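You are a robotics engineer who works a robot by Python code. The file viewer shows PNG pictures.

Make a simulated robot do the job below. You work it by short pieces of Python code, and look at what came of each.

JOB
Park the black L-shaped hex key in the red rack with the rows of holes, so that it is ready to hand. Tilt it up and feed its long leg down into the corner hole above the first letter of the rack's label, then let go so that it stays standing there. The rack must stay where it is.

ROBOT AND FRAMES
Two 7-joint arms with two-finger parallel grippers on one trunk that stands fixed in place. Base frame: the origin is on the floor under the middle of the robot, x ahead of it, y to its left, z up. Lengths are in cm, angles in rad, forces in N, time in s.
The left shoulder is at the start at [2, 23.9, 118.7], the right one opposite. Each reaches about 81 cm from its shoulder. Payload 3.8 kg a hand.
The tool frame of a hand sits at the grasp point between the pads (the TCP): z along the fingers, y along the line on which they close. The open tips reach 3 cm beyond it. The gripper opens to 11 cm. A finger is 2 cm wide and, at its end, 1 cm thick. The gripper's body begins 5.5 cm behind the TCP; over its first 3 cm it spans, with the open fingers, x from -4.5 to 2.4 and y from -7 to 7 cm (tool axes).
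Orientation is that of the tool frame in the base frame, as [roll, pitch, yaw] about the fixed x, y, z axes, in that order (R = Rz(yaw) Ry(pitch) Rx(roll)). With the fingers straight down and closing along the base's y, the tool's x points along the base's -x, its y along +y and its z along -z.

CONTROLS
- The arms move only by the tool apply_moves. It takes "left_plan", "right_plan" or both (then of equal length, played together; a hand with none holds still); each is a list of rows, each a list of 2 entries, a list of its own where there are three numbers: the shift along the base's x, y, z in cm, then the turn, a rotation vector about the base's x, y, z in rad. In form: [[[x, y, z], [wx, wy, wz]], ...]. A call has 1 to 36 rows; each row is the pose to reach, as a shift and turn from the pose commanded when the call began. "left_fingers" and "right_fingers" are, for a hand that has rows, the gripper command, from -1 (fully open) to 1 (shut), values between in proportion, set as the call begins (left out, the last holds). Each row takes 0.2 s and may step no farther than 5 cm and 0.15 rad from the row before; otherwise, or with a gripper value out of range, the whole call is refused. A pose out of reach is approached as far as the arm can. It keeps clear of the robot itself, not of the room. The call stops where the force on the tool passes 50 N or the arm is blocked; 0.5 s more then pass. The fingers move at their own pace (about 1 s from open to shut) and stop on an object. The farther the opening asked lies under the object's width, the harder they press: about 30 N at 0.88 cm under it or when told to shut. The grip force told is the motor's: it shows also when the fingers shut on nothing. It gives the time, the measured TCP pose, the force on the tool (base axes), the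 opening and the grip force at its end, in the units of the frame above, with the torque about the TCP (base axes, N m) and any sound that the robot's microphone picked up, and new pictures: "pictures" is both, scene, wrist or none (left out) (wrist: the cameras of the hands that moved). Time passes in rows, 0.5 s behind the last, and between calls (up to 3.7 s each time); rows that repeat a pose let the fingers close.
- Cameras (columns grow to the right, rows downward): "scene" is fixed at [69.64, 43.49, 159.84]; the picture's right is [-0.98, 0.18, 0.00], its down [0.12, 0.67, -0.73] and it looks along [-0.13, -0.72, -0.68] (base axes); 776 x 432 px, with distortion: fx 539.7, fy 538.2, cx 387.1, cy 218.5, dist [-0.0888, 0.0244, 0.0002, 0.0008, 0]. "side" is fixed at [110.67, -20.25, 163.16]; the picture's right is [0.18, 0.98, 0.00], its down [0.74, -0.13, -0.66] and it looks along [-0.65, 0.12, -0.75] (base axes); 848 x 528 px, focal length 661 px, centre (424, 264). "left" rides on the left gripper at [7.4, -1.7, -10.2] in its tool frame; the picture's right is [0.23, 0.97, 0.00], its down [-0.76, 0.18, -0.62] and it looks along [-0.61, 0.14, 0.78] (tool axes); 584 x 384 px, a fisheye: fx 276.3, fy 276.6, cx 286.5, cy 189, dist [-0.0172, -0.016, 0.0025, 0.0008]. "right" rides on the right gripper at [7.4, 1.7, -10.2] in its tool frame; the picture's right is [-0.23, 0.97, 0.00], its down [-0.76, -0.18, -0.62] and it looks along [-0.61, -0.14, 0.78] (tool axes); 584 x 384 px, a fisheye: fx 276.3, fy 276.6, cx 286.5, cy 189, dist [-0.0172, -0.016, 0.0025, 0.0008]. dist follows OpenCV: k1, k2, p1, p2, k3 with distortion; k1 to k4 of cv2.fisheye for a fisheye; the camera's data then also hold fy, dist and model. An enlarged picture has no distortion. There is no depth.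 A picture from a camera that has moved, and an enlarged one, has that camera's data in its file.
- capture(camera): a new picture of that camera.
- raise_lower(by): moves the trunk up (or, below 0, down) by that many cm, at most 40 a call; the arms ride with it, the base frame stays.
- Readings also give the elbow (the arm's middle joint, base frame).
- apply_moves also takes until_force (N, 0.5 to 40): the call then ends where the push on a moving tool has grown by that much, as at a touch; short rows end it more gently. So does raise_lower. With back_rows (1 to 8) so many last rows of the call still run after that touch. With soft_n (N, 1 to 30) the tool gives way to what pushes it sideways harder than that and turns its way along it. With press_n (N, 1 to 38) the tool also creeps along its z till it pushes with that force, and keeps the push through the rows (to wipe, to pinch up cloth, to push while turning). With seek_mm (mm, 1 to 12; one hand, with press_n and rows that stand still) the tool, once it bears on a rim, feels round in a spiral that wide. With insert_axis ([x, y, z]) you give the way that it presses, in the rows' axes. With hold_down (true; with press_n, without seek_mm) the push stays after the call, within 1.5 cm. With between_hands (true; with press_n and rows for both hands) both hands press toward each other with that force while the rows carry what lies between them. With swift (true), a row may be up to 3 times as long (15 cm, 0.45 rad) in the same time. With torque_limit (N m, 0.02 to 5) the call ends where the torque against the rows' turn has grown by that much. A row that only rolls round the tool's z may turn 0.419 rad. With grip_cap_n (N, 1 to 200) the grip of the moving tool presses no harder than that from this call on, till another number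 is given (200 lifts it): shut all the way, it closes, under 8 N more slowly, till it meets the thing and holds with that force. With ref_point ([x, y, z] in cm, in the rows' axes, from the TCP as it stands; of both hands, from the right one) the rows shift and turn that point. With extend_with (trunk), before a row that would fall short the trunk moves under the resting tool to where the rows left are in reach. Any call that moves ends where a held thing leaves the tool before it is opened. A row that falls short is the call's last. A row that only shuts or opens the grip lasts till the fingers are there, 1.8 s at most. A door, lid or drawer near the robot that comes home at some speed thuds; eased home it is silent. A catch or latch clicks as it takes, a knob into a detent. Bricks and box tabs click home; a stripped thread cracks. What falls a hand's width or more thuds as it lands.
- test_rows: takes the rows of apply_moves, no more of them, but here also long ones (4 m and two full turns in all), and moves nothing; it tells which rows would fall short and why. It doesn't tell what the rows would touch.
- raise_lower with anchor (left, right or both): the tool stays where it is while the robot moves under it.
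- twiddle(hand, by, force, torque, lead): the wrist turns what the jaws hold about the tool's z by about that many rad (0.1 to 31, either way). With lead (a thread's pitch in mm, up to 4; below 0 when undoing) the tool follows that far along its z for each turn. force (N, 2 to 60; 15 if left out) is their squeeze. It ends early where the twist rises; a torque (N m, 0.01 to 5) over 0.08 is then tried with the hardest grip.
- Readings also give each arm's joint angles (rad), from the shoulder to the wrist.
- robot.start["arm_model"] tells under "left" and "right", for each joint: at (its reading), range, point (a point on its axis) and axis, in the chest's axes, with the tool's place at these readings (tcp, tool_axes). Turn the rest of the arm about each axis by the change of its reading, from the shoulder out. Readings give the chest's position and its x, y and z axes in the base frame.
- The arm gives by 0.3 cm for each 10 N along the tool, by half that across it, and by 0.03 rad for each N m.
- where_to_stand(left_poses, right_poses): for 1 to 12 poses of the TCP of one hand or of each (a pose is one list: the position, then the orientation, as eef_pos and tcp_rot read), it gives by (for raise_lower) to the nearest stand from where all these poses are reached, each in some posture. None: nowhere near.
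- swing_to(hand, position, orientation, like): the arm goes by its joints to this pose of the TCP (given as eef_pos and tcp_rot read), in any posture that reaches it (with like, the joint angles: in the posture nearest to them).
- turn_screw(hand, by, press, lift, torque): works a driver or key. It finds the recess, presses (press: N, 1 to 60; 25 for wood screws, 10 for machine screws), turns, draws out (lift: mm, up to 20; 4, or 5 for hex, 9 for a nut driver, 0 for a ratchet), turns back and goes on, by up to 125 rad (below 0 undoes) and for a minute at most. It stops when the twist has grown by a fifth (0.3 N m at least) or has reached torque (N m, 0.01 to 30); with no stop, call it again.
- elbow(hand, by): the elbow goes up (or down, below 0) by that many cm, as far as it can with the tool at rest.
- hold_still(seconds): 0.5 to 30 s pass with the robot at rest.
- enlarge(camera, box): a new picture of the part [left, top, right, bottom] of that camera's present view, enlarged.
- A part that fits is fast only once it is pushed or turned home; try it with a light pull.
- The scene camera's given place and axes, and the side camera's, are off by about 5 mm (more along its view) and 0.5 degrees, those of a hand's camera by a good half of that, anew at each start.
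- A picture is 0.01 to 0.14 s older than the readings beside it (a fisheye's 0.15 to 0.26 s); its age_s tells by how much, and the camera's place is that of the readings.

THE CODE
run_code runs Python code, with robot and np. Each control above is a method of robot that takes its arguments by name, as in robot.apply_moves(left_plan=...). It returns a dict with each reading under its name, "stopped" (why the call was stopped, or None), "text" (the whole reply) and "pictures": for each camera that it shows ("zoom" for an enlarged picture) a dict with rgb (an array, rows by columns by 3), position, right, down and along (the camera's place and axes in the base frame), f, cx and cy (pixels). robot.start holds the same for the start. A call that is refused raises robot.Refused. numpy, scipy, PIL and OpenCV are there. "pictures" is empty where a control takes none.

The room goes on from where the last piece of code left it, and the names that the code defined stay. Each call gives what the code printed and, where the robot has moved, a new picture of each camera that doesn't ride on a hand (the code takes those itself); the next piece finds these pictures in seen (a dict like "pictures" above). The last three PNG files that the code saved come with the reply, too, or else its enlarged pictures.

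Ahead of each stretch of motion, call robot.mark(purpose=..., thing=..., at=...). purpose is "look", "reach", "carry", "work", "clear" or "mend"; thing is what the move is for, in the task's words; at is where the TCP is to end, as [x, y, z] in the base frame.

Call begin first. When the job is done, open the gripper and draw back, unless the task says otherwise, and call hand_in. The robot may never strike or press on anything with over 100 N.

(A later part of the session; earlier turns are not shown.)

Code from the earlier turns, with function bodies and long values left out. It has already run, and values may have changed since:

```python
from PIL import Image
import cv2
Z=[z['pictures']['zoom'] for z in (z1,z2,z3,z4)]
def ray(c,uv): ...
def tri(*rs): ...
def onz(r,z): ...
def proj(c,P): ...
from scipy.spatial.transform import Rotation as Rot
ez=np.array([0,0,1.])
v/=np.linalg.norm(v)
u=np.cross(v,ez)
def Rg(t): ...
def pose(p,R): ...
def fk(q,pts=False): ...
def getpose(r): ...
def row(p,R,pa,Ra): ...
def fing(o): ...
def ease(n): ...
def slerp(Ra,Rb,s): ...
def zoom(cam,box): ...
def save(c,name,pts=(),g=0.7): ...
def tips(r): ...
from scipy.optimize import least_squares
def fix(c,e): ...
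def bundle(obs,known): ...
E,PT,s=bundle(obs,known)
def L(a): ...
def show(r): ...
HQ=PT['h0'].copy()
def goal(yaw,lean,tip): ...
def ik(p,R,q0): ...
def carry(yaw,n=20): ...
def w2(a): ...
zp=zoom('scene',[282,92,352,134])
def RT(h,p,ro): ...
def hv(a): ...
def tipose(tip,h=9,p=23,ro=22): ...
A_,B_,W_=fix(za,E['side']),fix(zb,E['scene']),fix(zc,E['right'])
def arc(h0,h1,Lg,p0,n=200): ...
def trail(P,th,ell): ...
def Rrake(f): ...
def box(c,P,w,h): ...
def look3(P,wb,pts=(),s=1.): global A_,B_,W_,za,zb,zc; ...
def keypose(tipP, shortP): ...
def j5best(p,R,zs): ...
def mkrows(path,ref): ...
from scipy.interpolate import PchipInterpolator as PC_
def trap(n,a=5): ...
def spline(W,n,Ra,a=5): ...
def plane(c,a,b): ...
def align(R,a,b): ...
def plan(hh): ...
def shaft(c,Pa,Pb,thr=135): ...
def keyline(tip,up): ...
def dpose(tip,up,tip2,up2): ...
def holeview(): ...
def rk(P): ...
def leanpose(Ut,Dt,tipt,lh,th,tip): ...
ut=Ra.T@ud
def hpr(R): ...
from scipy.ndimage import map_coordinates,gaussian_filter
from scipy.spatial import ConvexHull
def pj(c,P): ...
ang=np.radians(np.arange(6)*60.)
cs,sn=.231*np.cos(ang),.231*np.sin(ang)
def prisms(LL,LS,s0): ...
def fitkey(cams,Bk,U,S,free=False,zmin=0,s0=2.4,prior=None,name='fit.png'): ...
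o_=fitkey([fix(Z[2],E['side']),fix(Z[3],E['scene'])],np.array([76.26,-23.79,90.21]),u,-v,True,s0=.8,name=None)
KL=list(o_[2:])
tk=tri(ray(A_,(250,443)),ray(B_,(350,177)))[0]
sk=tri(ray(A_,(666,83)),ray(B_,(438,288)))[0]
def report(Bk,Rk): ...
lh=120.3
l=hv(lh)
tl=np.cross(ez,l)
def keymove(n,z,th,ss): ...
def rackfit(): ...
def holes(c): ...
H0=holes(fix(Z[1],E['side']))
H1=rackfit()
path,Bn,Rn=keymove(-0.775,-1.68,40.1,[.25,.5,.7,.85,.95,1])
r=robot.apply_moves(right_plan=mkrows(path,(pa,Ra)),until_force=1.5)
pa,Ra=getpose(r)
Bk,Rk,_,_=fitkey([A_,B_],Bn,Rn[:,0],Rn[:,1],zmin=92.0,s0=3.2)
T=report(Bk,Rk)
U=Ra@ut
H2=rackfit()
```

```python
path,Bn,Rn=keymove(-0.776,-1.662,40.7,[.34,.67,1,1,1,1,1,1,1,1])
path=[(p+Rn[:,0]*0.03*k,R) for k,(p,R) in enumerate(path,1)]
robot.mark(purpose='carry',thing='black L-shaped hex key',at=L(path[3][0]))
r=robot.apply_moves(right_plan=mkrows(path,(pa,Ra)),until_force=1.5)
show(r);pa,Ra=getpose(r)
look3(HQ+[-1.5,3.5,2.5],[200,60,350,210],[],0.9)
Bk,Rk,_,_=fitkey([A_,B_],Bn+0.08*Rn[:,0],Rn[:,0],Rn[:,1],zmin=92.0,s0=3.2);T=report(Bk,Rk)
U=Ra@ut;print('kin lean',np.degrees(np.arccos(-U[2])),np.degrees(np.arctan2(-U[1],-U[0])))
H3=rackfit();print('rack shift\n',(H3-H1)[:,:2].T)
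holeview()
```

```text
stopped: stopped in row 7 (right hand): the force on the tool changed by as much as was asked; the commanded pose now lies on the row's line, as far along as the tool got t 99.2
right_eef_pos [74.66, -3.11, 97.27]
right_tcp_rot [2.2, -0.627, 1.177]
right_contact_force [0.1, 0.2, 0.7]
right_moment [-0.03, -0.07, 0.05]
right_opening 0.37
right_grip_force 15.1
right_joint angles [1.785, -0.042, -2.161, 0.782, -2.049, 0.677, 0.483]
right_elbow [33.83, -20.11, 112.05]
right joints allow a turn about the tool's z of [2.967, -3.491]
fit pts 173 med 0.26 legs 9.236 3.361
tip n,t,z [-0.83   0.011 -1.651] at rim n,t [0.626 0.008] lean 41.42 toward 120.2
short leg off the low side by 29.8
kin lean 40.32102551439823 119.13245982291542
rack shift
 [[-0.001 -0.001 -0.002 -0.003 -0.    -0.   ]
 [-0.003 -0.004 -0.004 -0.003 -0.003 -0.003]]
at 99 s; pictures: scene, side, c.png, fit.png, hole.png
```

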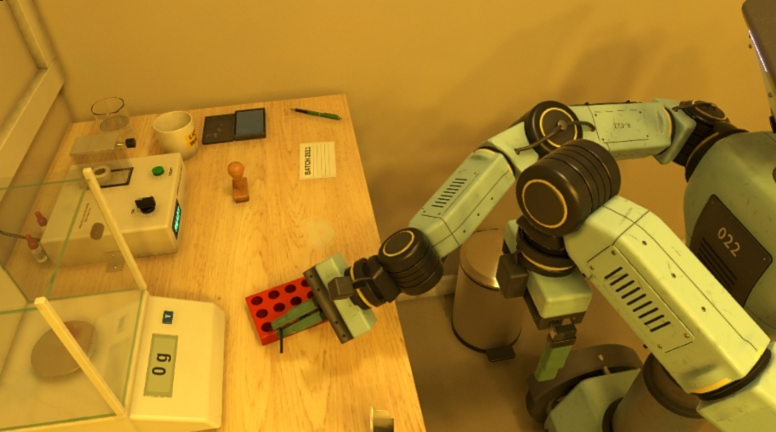

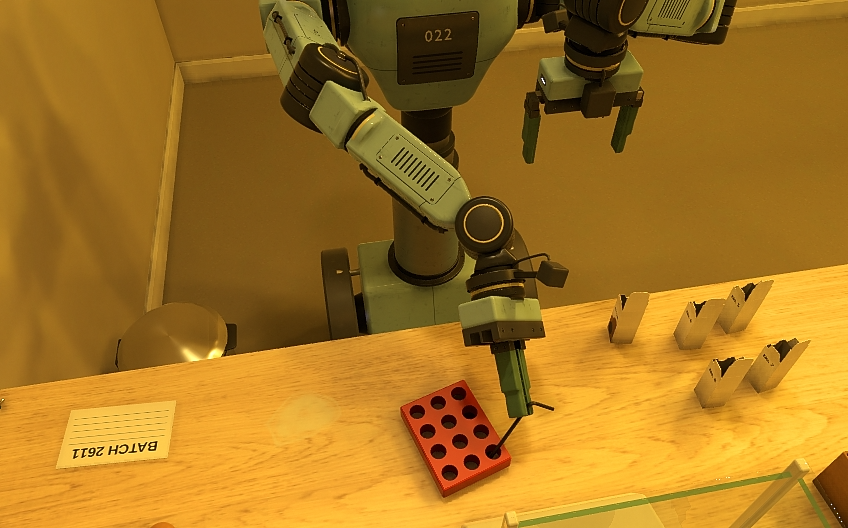

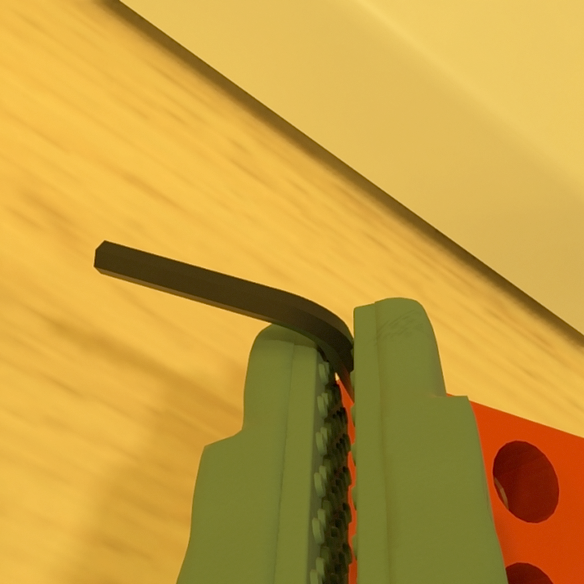

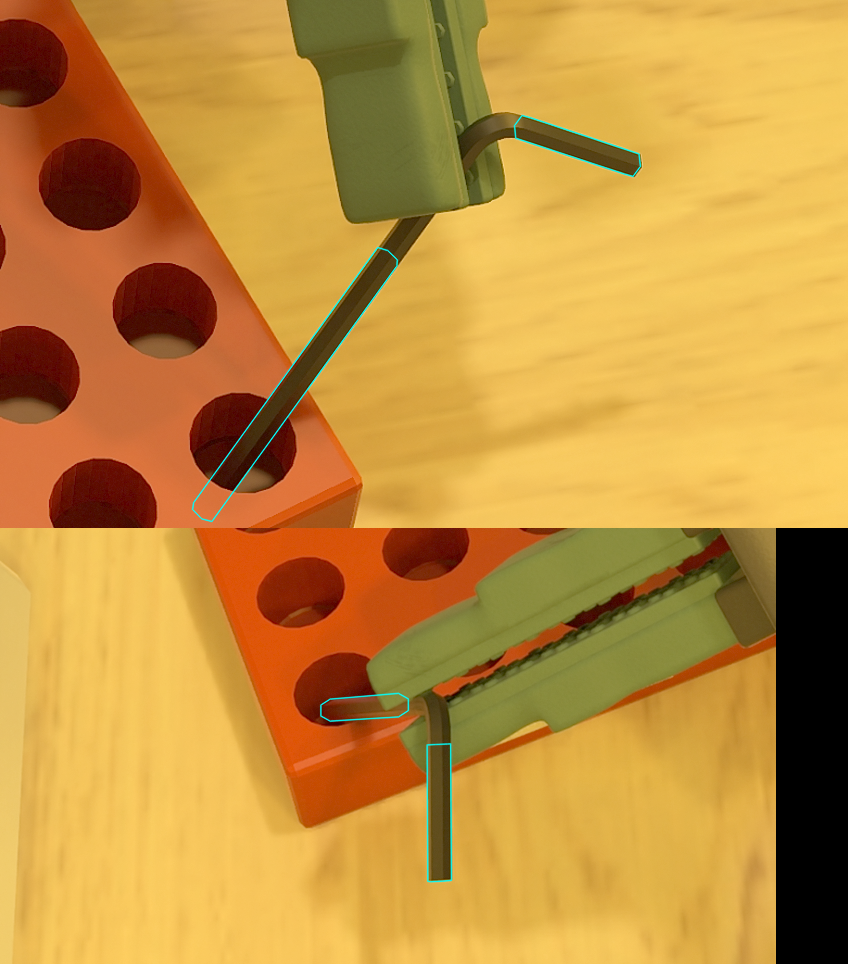

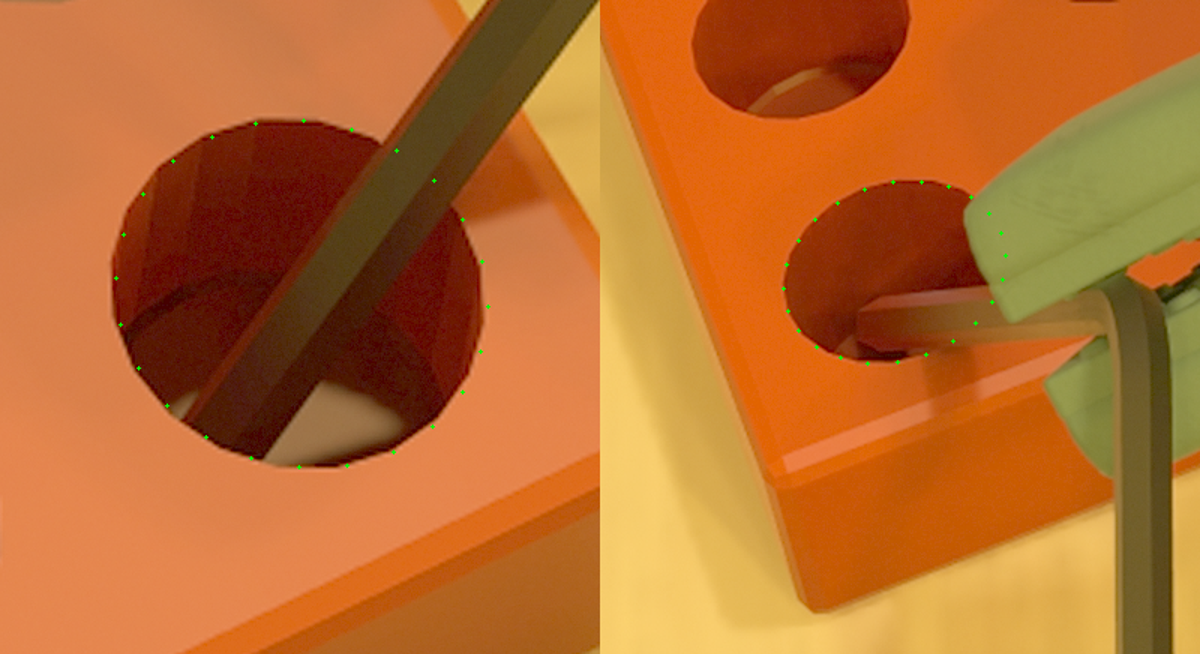

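```python
robot.mark(purpose='clear',thing='black L-shaped hex key',at=L(pa))
r=robot.apply_moves(right_plan=[[[0,0,0],[0,0,0]]]*2,right_fingers=fing(1.2))
show(r);pa,Ra=getpose(r)
```

```text
stopped: None t 100.0
left_mean force [0.22, -0.15, -0.08]
right_eef_pos [74.64, -3.15, 97.18]
right_tcp_rot [2.203, -0.627, 1.176]
right_contact_force [-0.4, 0.3, 0.6]
right_mean force [0.26, 0.15, 0.47]
right_moment [0.02, -0.04, -0.01]
right_opening 1.17
right_grip_force 0.1
right_joint angles [1.784, -0.042, -2.162, 0.782, -2.051, 0.677, 0.487]
right_elbow [33.62, -20.32, 111.88]
right joints allow a turn about the tool's z of [2.967, -3.491]
at 100 s; pictures: scene, side
```

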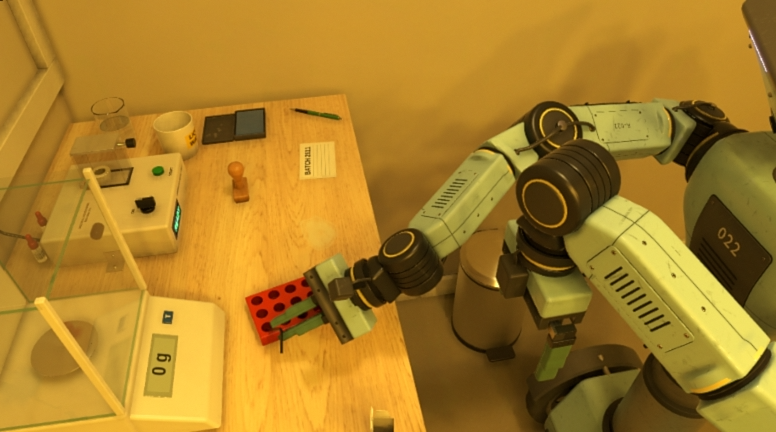

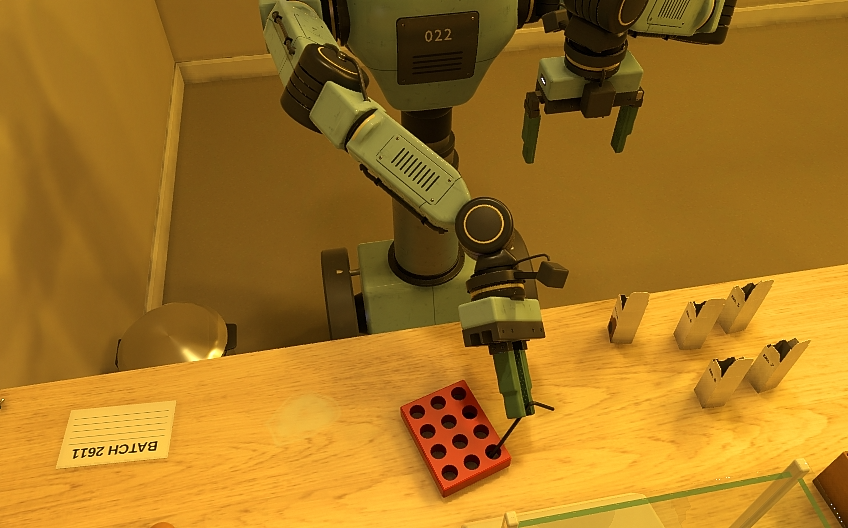

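```python
look3(HQ+[-1.5,3.5,2.5],[200,60,350,210],[],0.9)
Bk,Rk,_,_=fitkey([A_,B_],Bk,Rk[:,0],Rk[:,1],zmin=92.0,s0=3.2);T=report(Bk,Rk)
print('shaft in the gap (tool y)',(Ra.T@(Bk+1.5*Rk[:,0]-pa))[1])
holeview()
```

```text
fit pts 173 med 0.25 legs 9.236 3.361
tip n,t,z [-0.821  0.02  -1.654] at rim n,t [0.647 0.019] lean 41.59 toward 120.3
short leg off the low side by 30.2
shaft in the gap (tool y) 0.131211776357424
at 100 s; pictures: c.png, fit.png, hole.png
```

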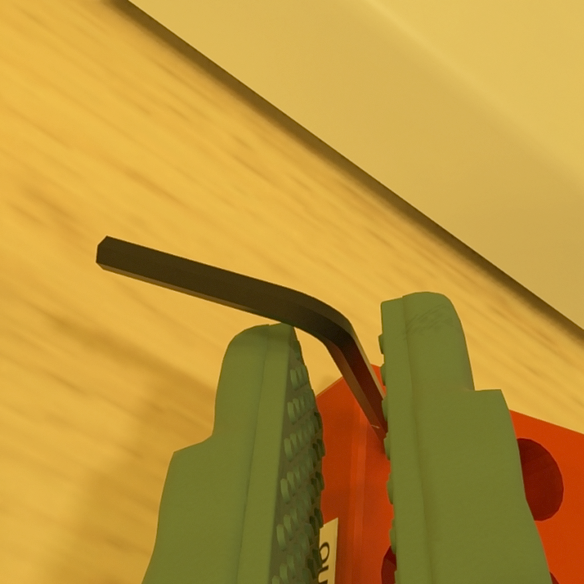

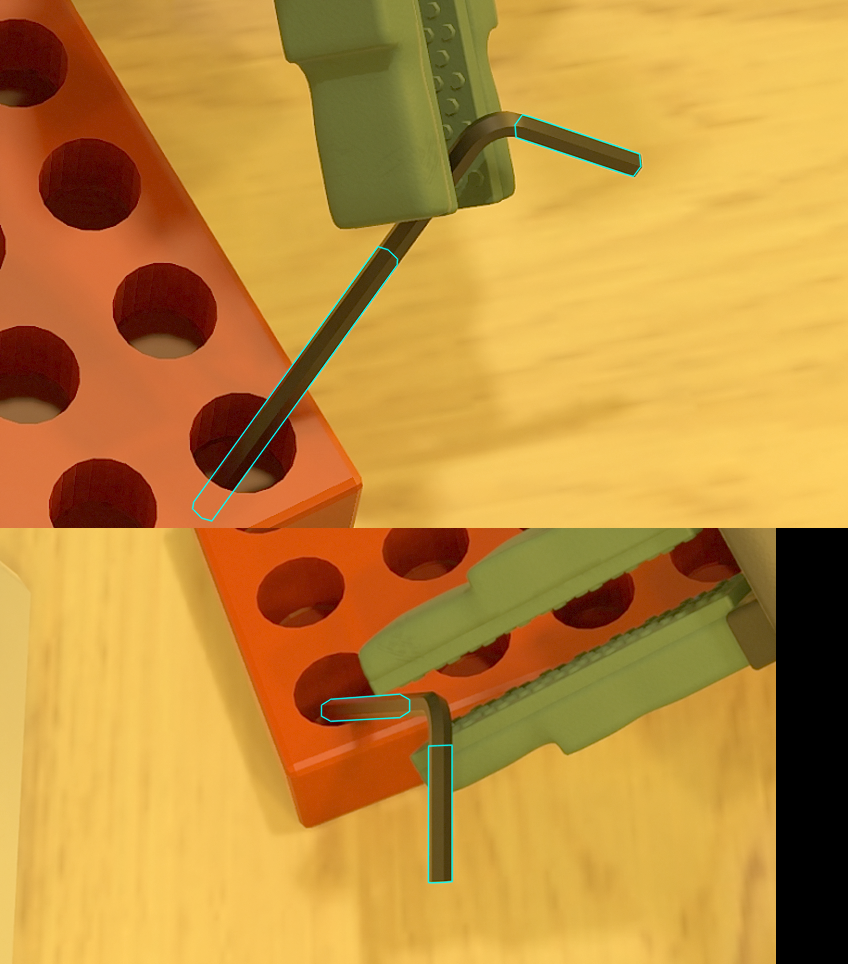

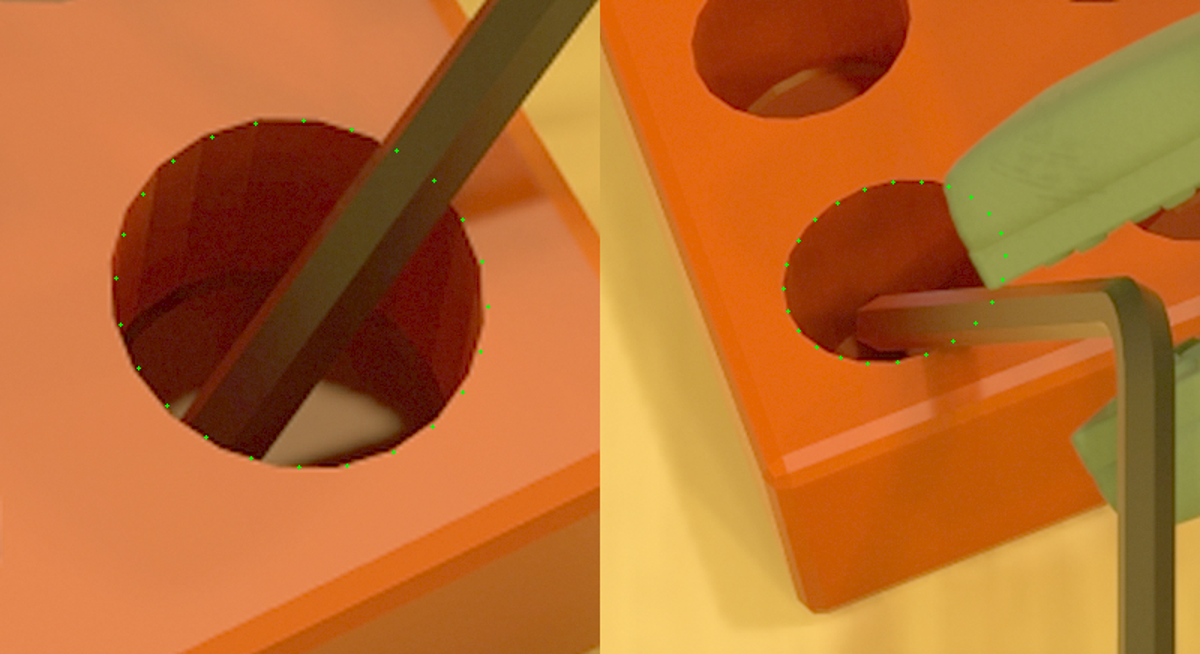

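```python
Bk0=Bk.copy()
r=robot.hold_still(seconds=2.0);pa,Ra=getpose(r)
look3(HQ+[-1.5,3.5,2.5],[200,60,350,210],[],0.9)
Bk,Rk,_,_=fitkey([A_,B_],Bk,Rk[:,0],Rk[:,1],zmin=92.0,s0=3.2);T=report(Bk,Rk);print('bend moved',Bk-Bk0)
back=-Ra[:,2]*0.97-Ra[:,0]*0.24
W=np.array([pa,pa+2.5*back,pa+5*back+[-0.5,-0.3,0.8],pa+[-13,-5,9]])
dd=np.r_[0,np.cumsum(np.linalg.norm(np.diff(W,axis=0),axis=1))];f=PC_(dd/dd[-1],W)
path=[(f(s),Ra) for s in ease(11)]
print(back,[p for p,_ in path[:4]],'lower finger',pa+Ra@[-1,-2.8,3])
print(robot.test_rows(right_plan=mkrows(path,(pa,Ra)))['text'])
```

```text
fit pts 177 med 0.26 legs 9.236 3.361
tip n,t,z [-0.827  0.014 -1.645] at rim n,t [0.64  0.018] lean 41.71 toward 120.5
short leg off the low side by 30.5
bend moved [-0.019 -0.001 -0.004]
[-0.927 -0.184  0.323] [array([74.276, -3.226, 97.314]), array([73.271, -3.418, 97.644]), array([71.836, -3.736, 98.247]), array([70.152, -4.179, 99.209])] lower finger [75.963 -2.033 93.357]
every row is in reach
at 102 s; pictures: scene, side, b.png, c.png, fit.png
```

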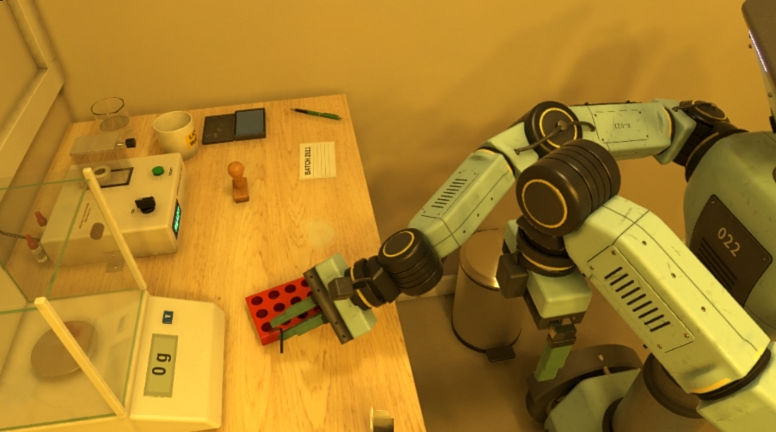

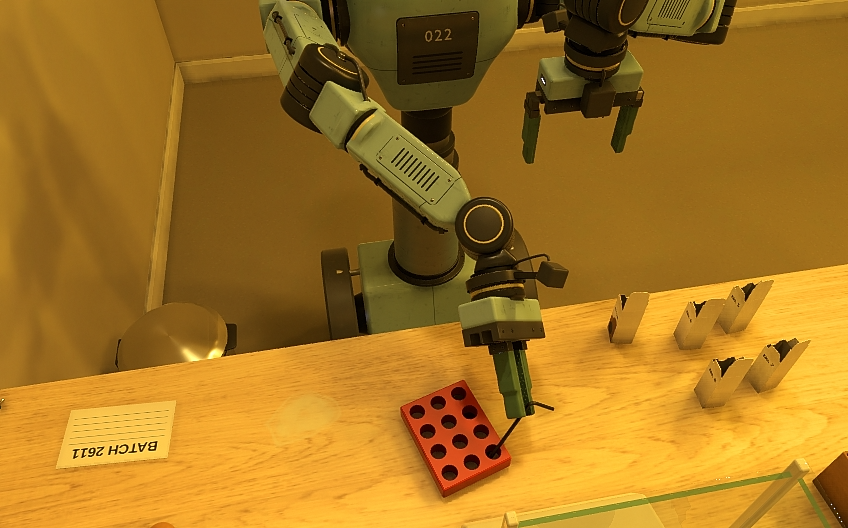

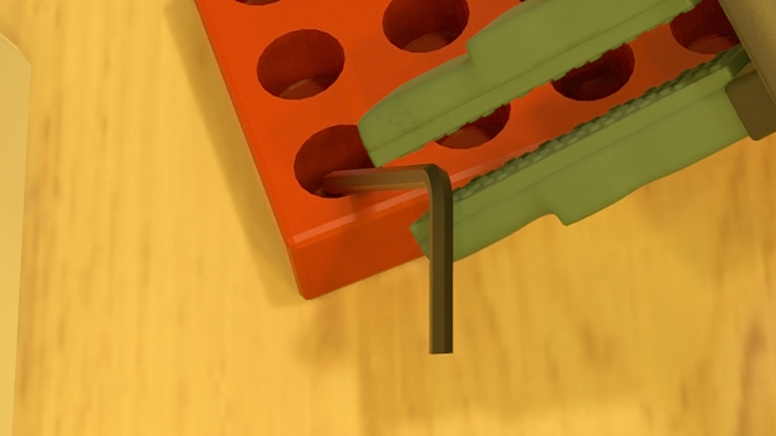

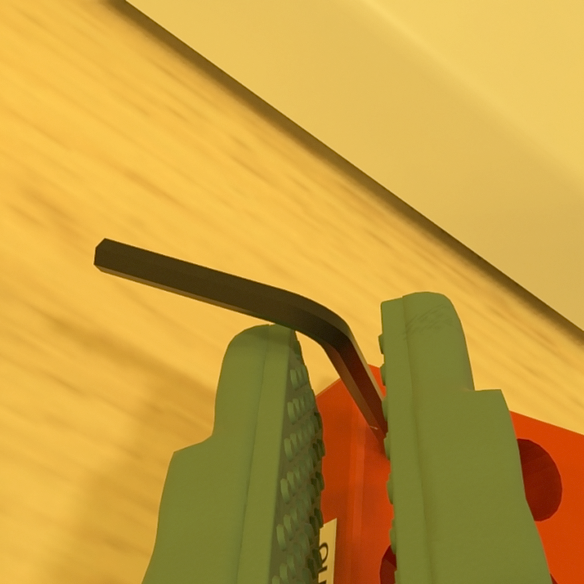

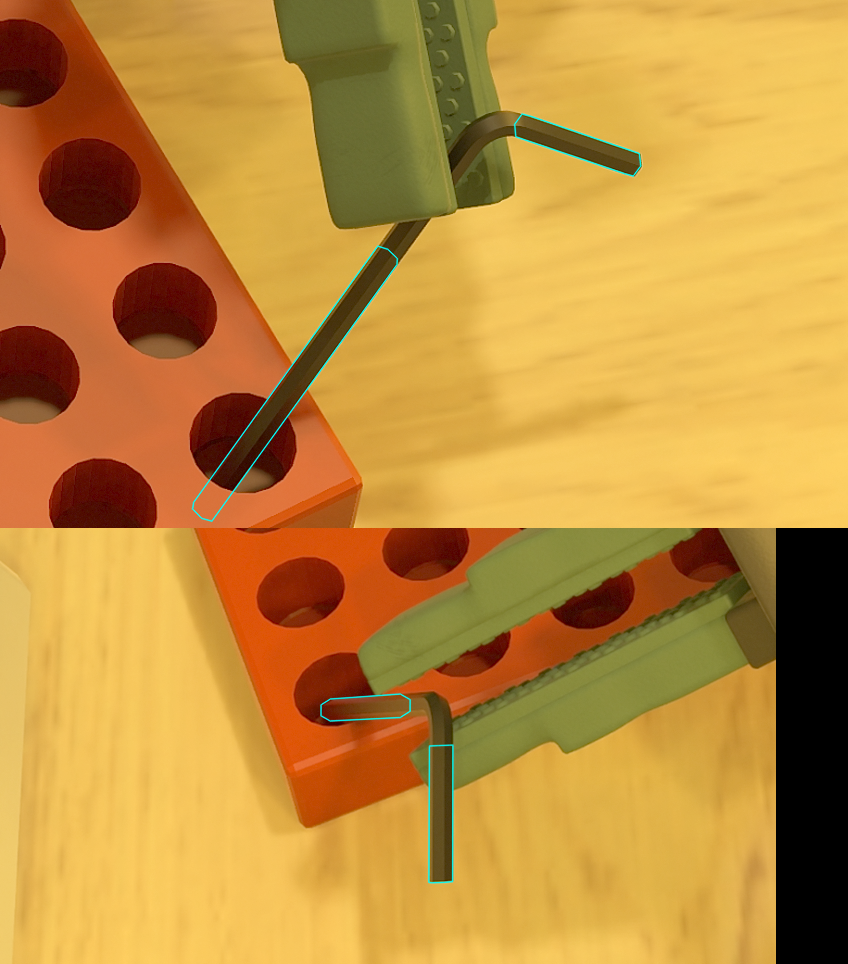

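```python
robot.mark(purpose='clear',thing='black L-shaped hex key',at=L(path[-1][0]))
r=robot.apply_moves(right_plan=mkrows(path[:5],(pa,Ra)),right_fingers=fing(3.5))
r=robot.apply_moves(right_plan=mkrows(path[5:],path[4]),right_fingers=-1.0)
show(r)
Bk0=Bk.copy()
look3(HQ+[-1.5,3.5,2.5],[200,60,350,210],[],0.9)
Bk,Rk,_,_=fitkey([A_,B_],Bk,Rk[:,0],Rk[:,1],zmin=92.0,s0=3.2);T=report(Bk,Rk);print('bend moved',Bk-Bk0)
print('rack shift since the start\n',(rackfit()-H0)[:,:2].T)
zp9=zoom('scene',[282,92,352,134]);Image.fromarray(np.vstack([zp['rgb'],zp9['rgb']])).save('pen.png')
```

```text
stopped: None t 104.9
right_eef_pos [61.61, -8.13, 106.33]
right_tcp_rot [2.197, -0.622, 1.179]
right_contact_force [-0.7, 0.3, -0.1]
right_moment [-0.02, 0.02, 0.01]
right_opening 11.0
right_grip_force 0.0
right_joint angles [2.192, 0.325, -2.147, 1.648, -2.168, 0.953, 0.799]
right_elbow [28.47, -31.88, 123.75]
right joints allow a turn about the tool's z of [2.967, -4.014]
fit pts 184 med 0.25 legs 9.236 3.361
tip n,t,z [-0.832  0.012 -1.642] at rim n,t [0.633 0.016] lean 41.73 toward 120.5
short leg off the low side by 30.3
bend moved [ 0.004 -0.001  0.002]
rack shift since the start
 [[-0.004 -0.004 -0.004 -0.005 -0.005 -0.003]
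 [-0.011 -0.014 -0.014 -0.011 -0.012 -0.011]]
at 105 s; pictures: scene, side, c.png, fit.png, pen.png
```

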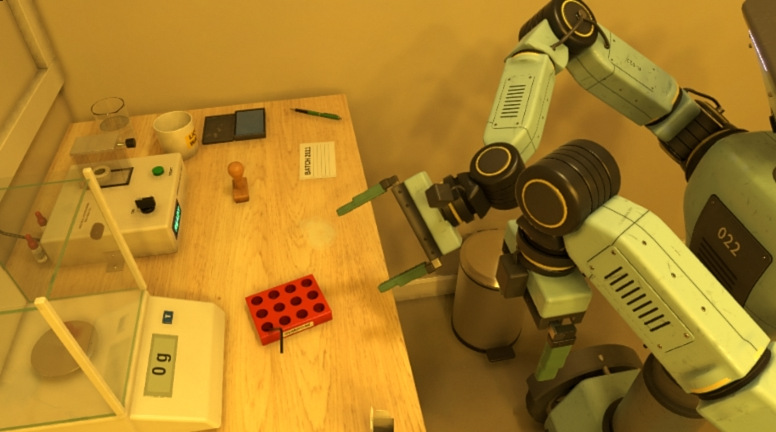

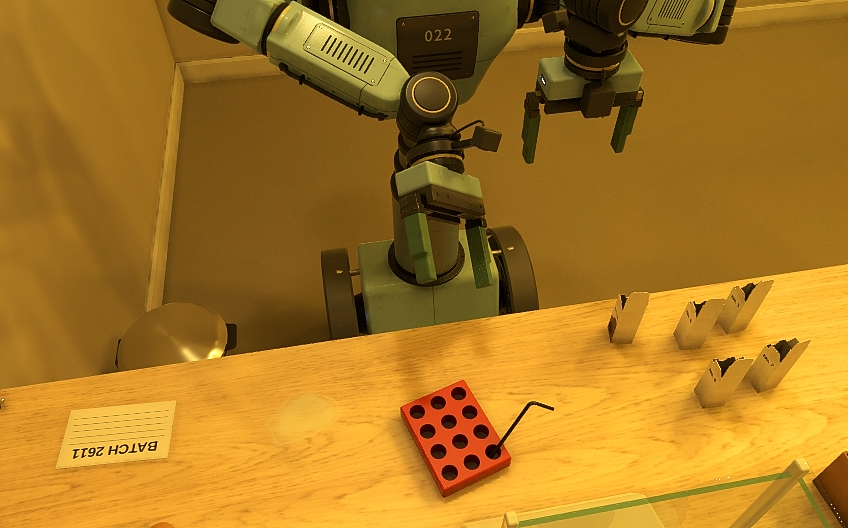

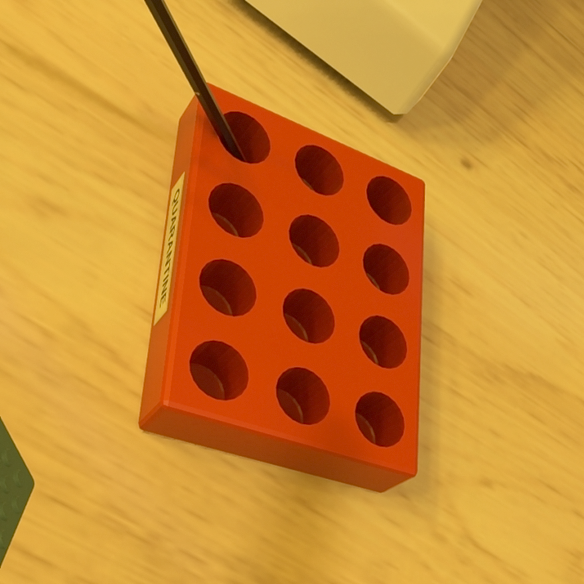

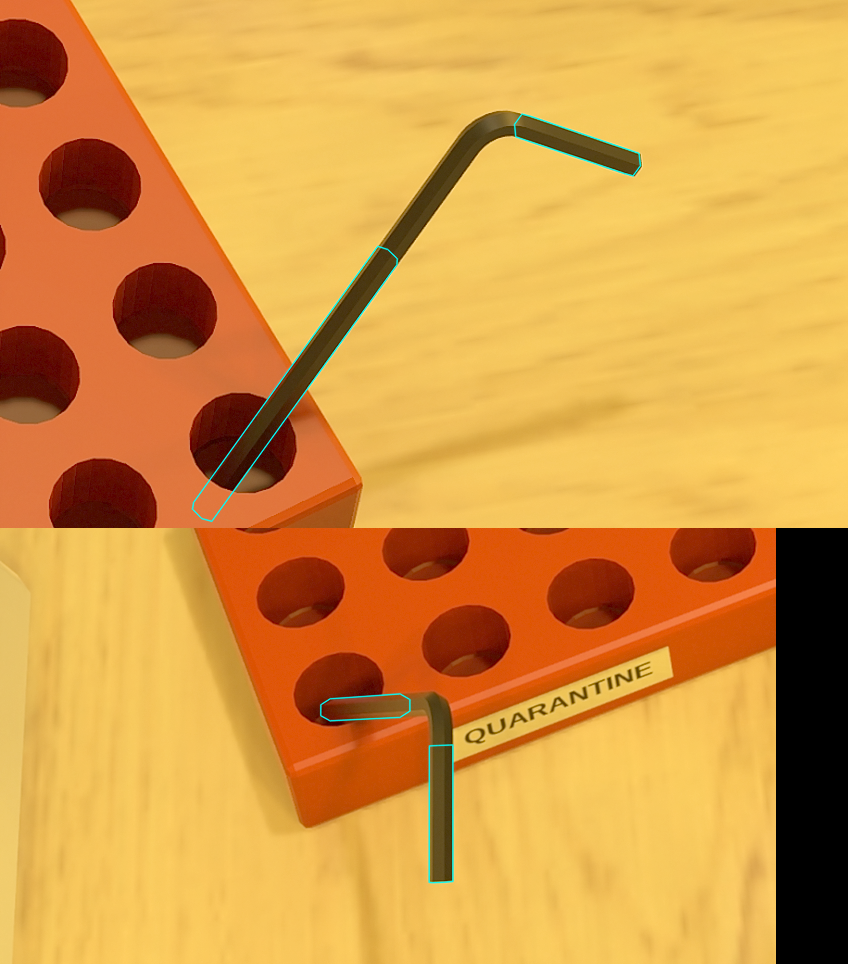

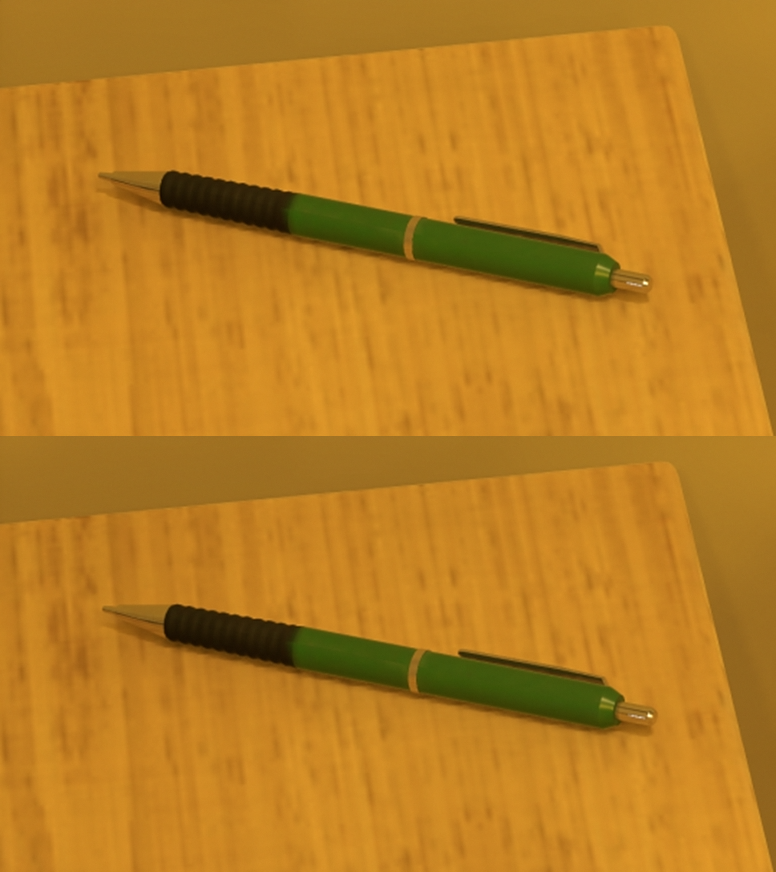

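Request:
hand_in()

```text
Handed in.
```

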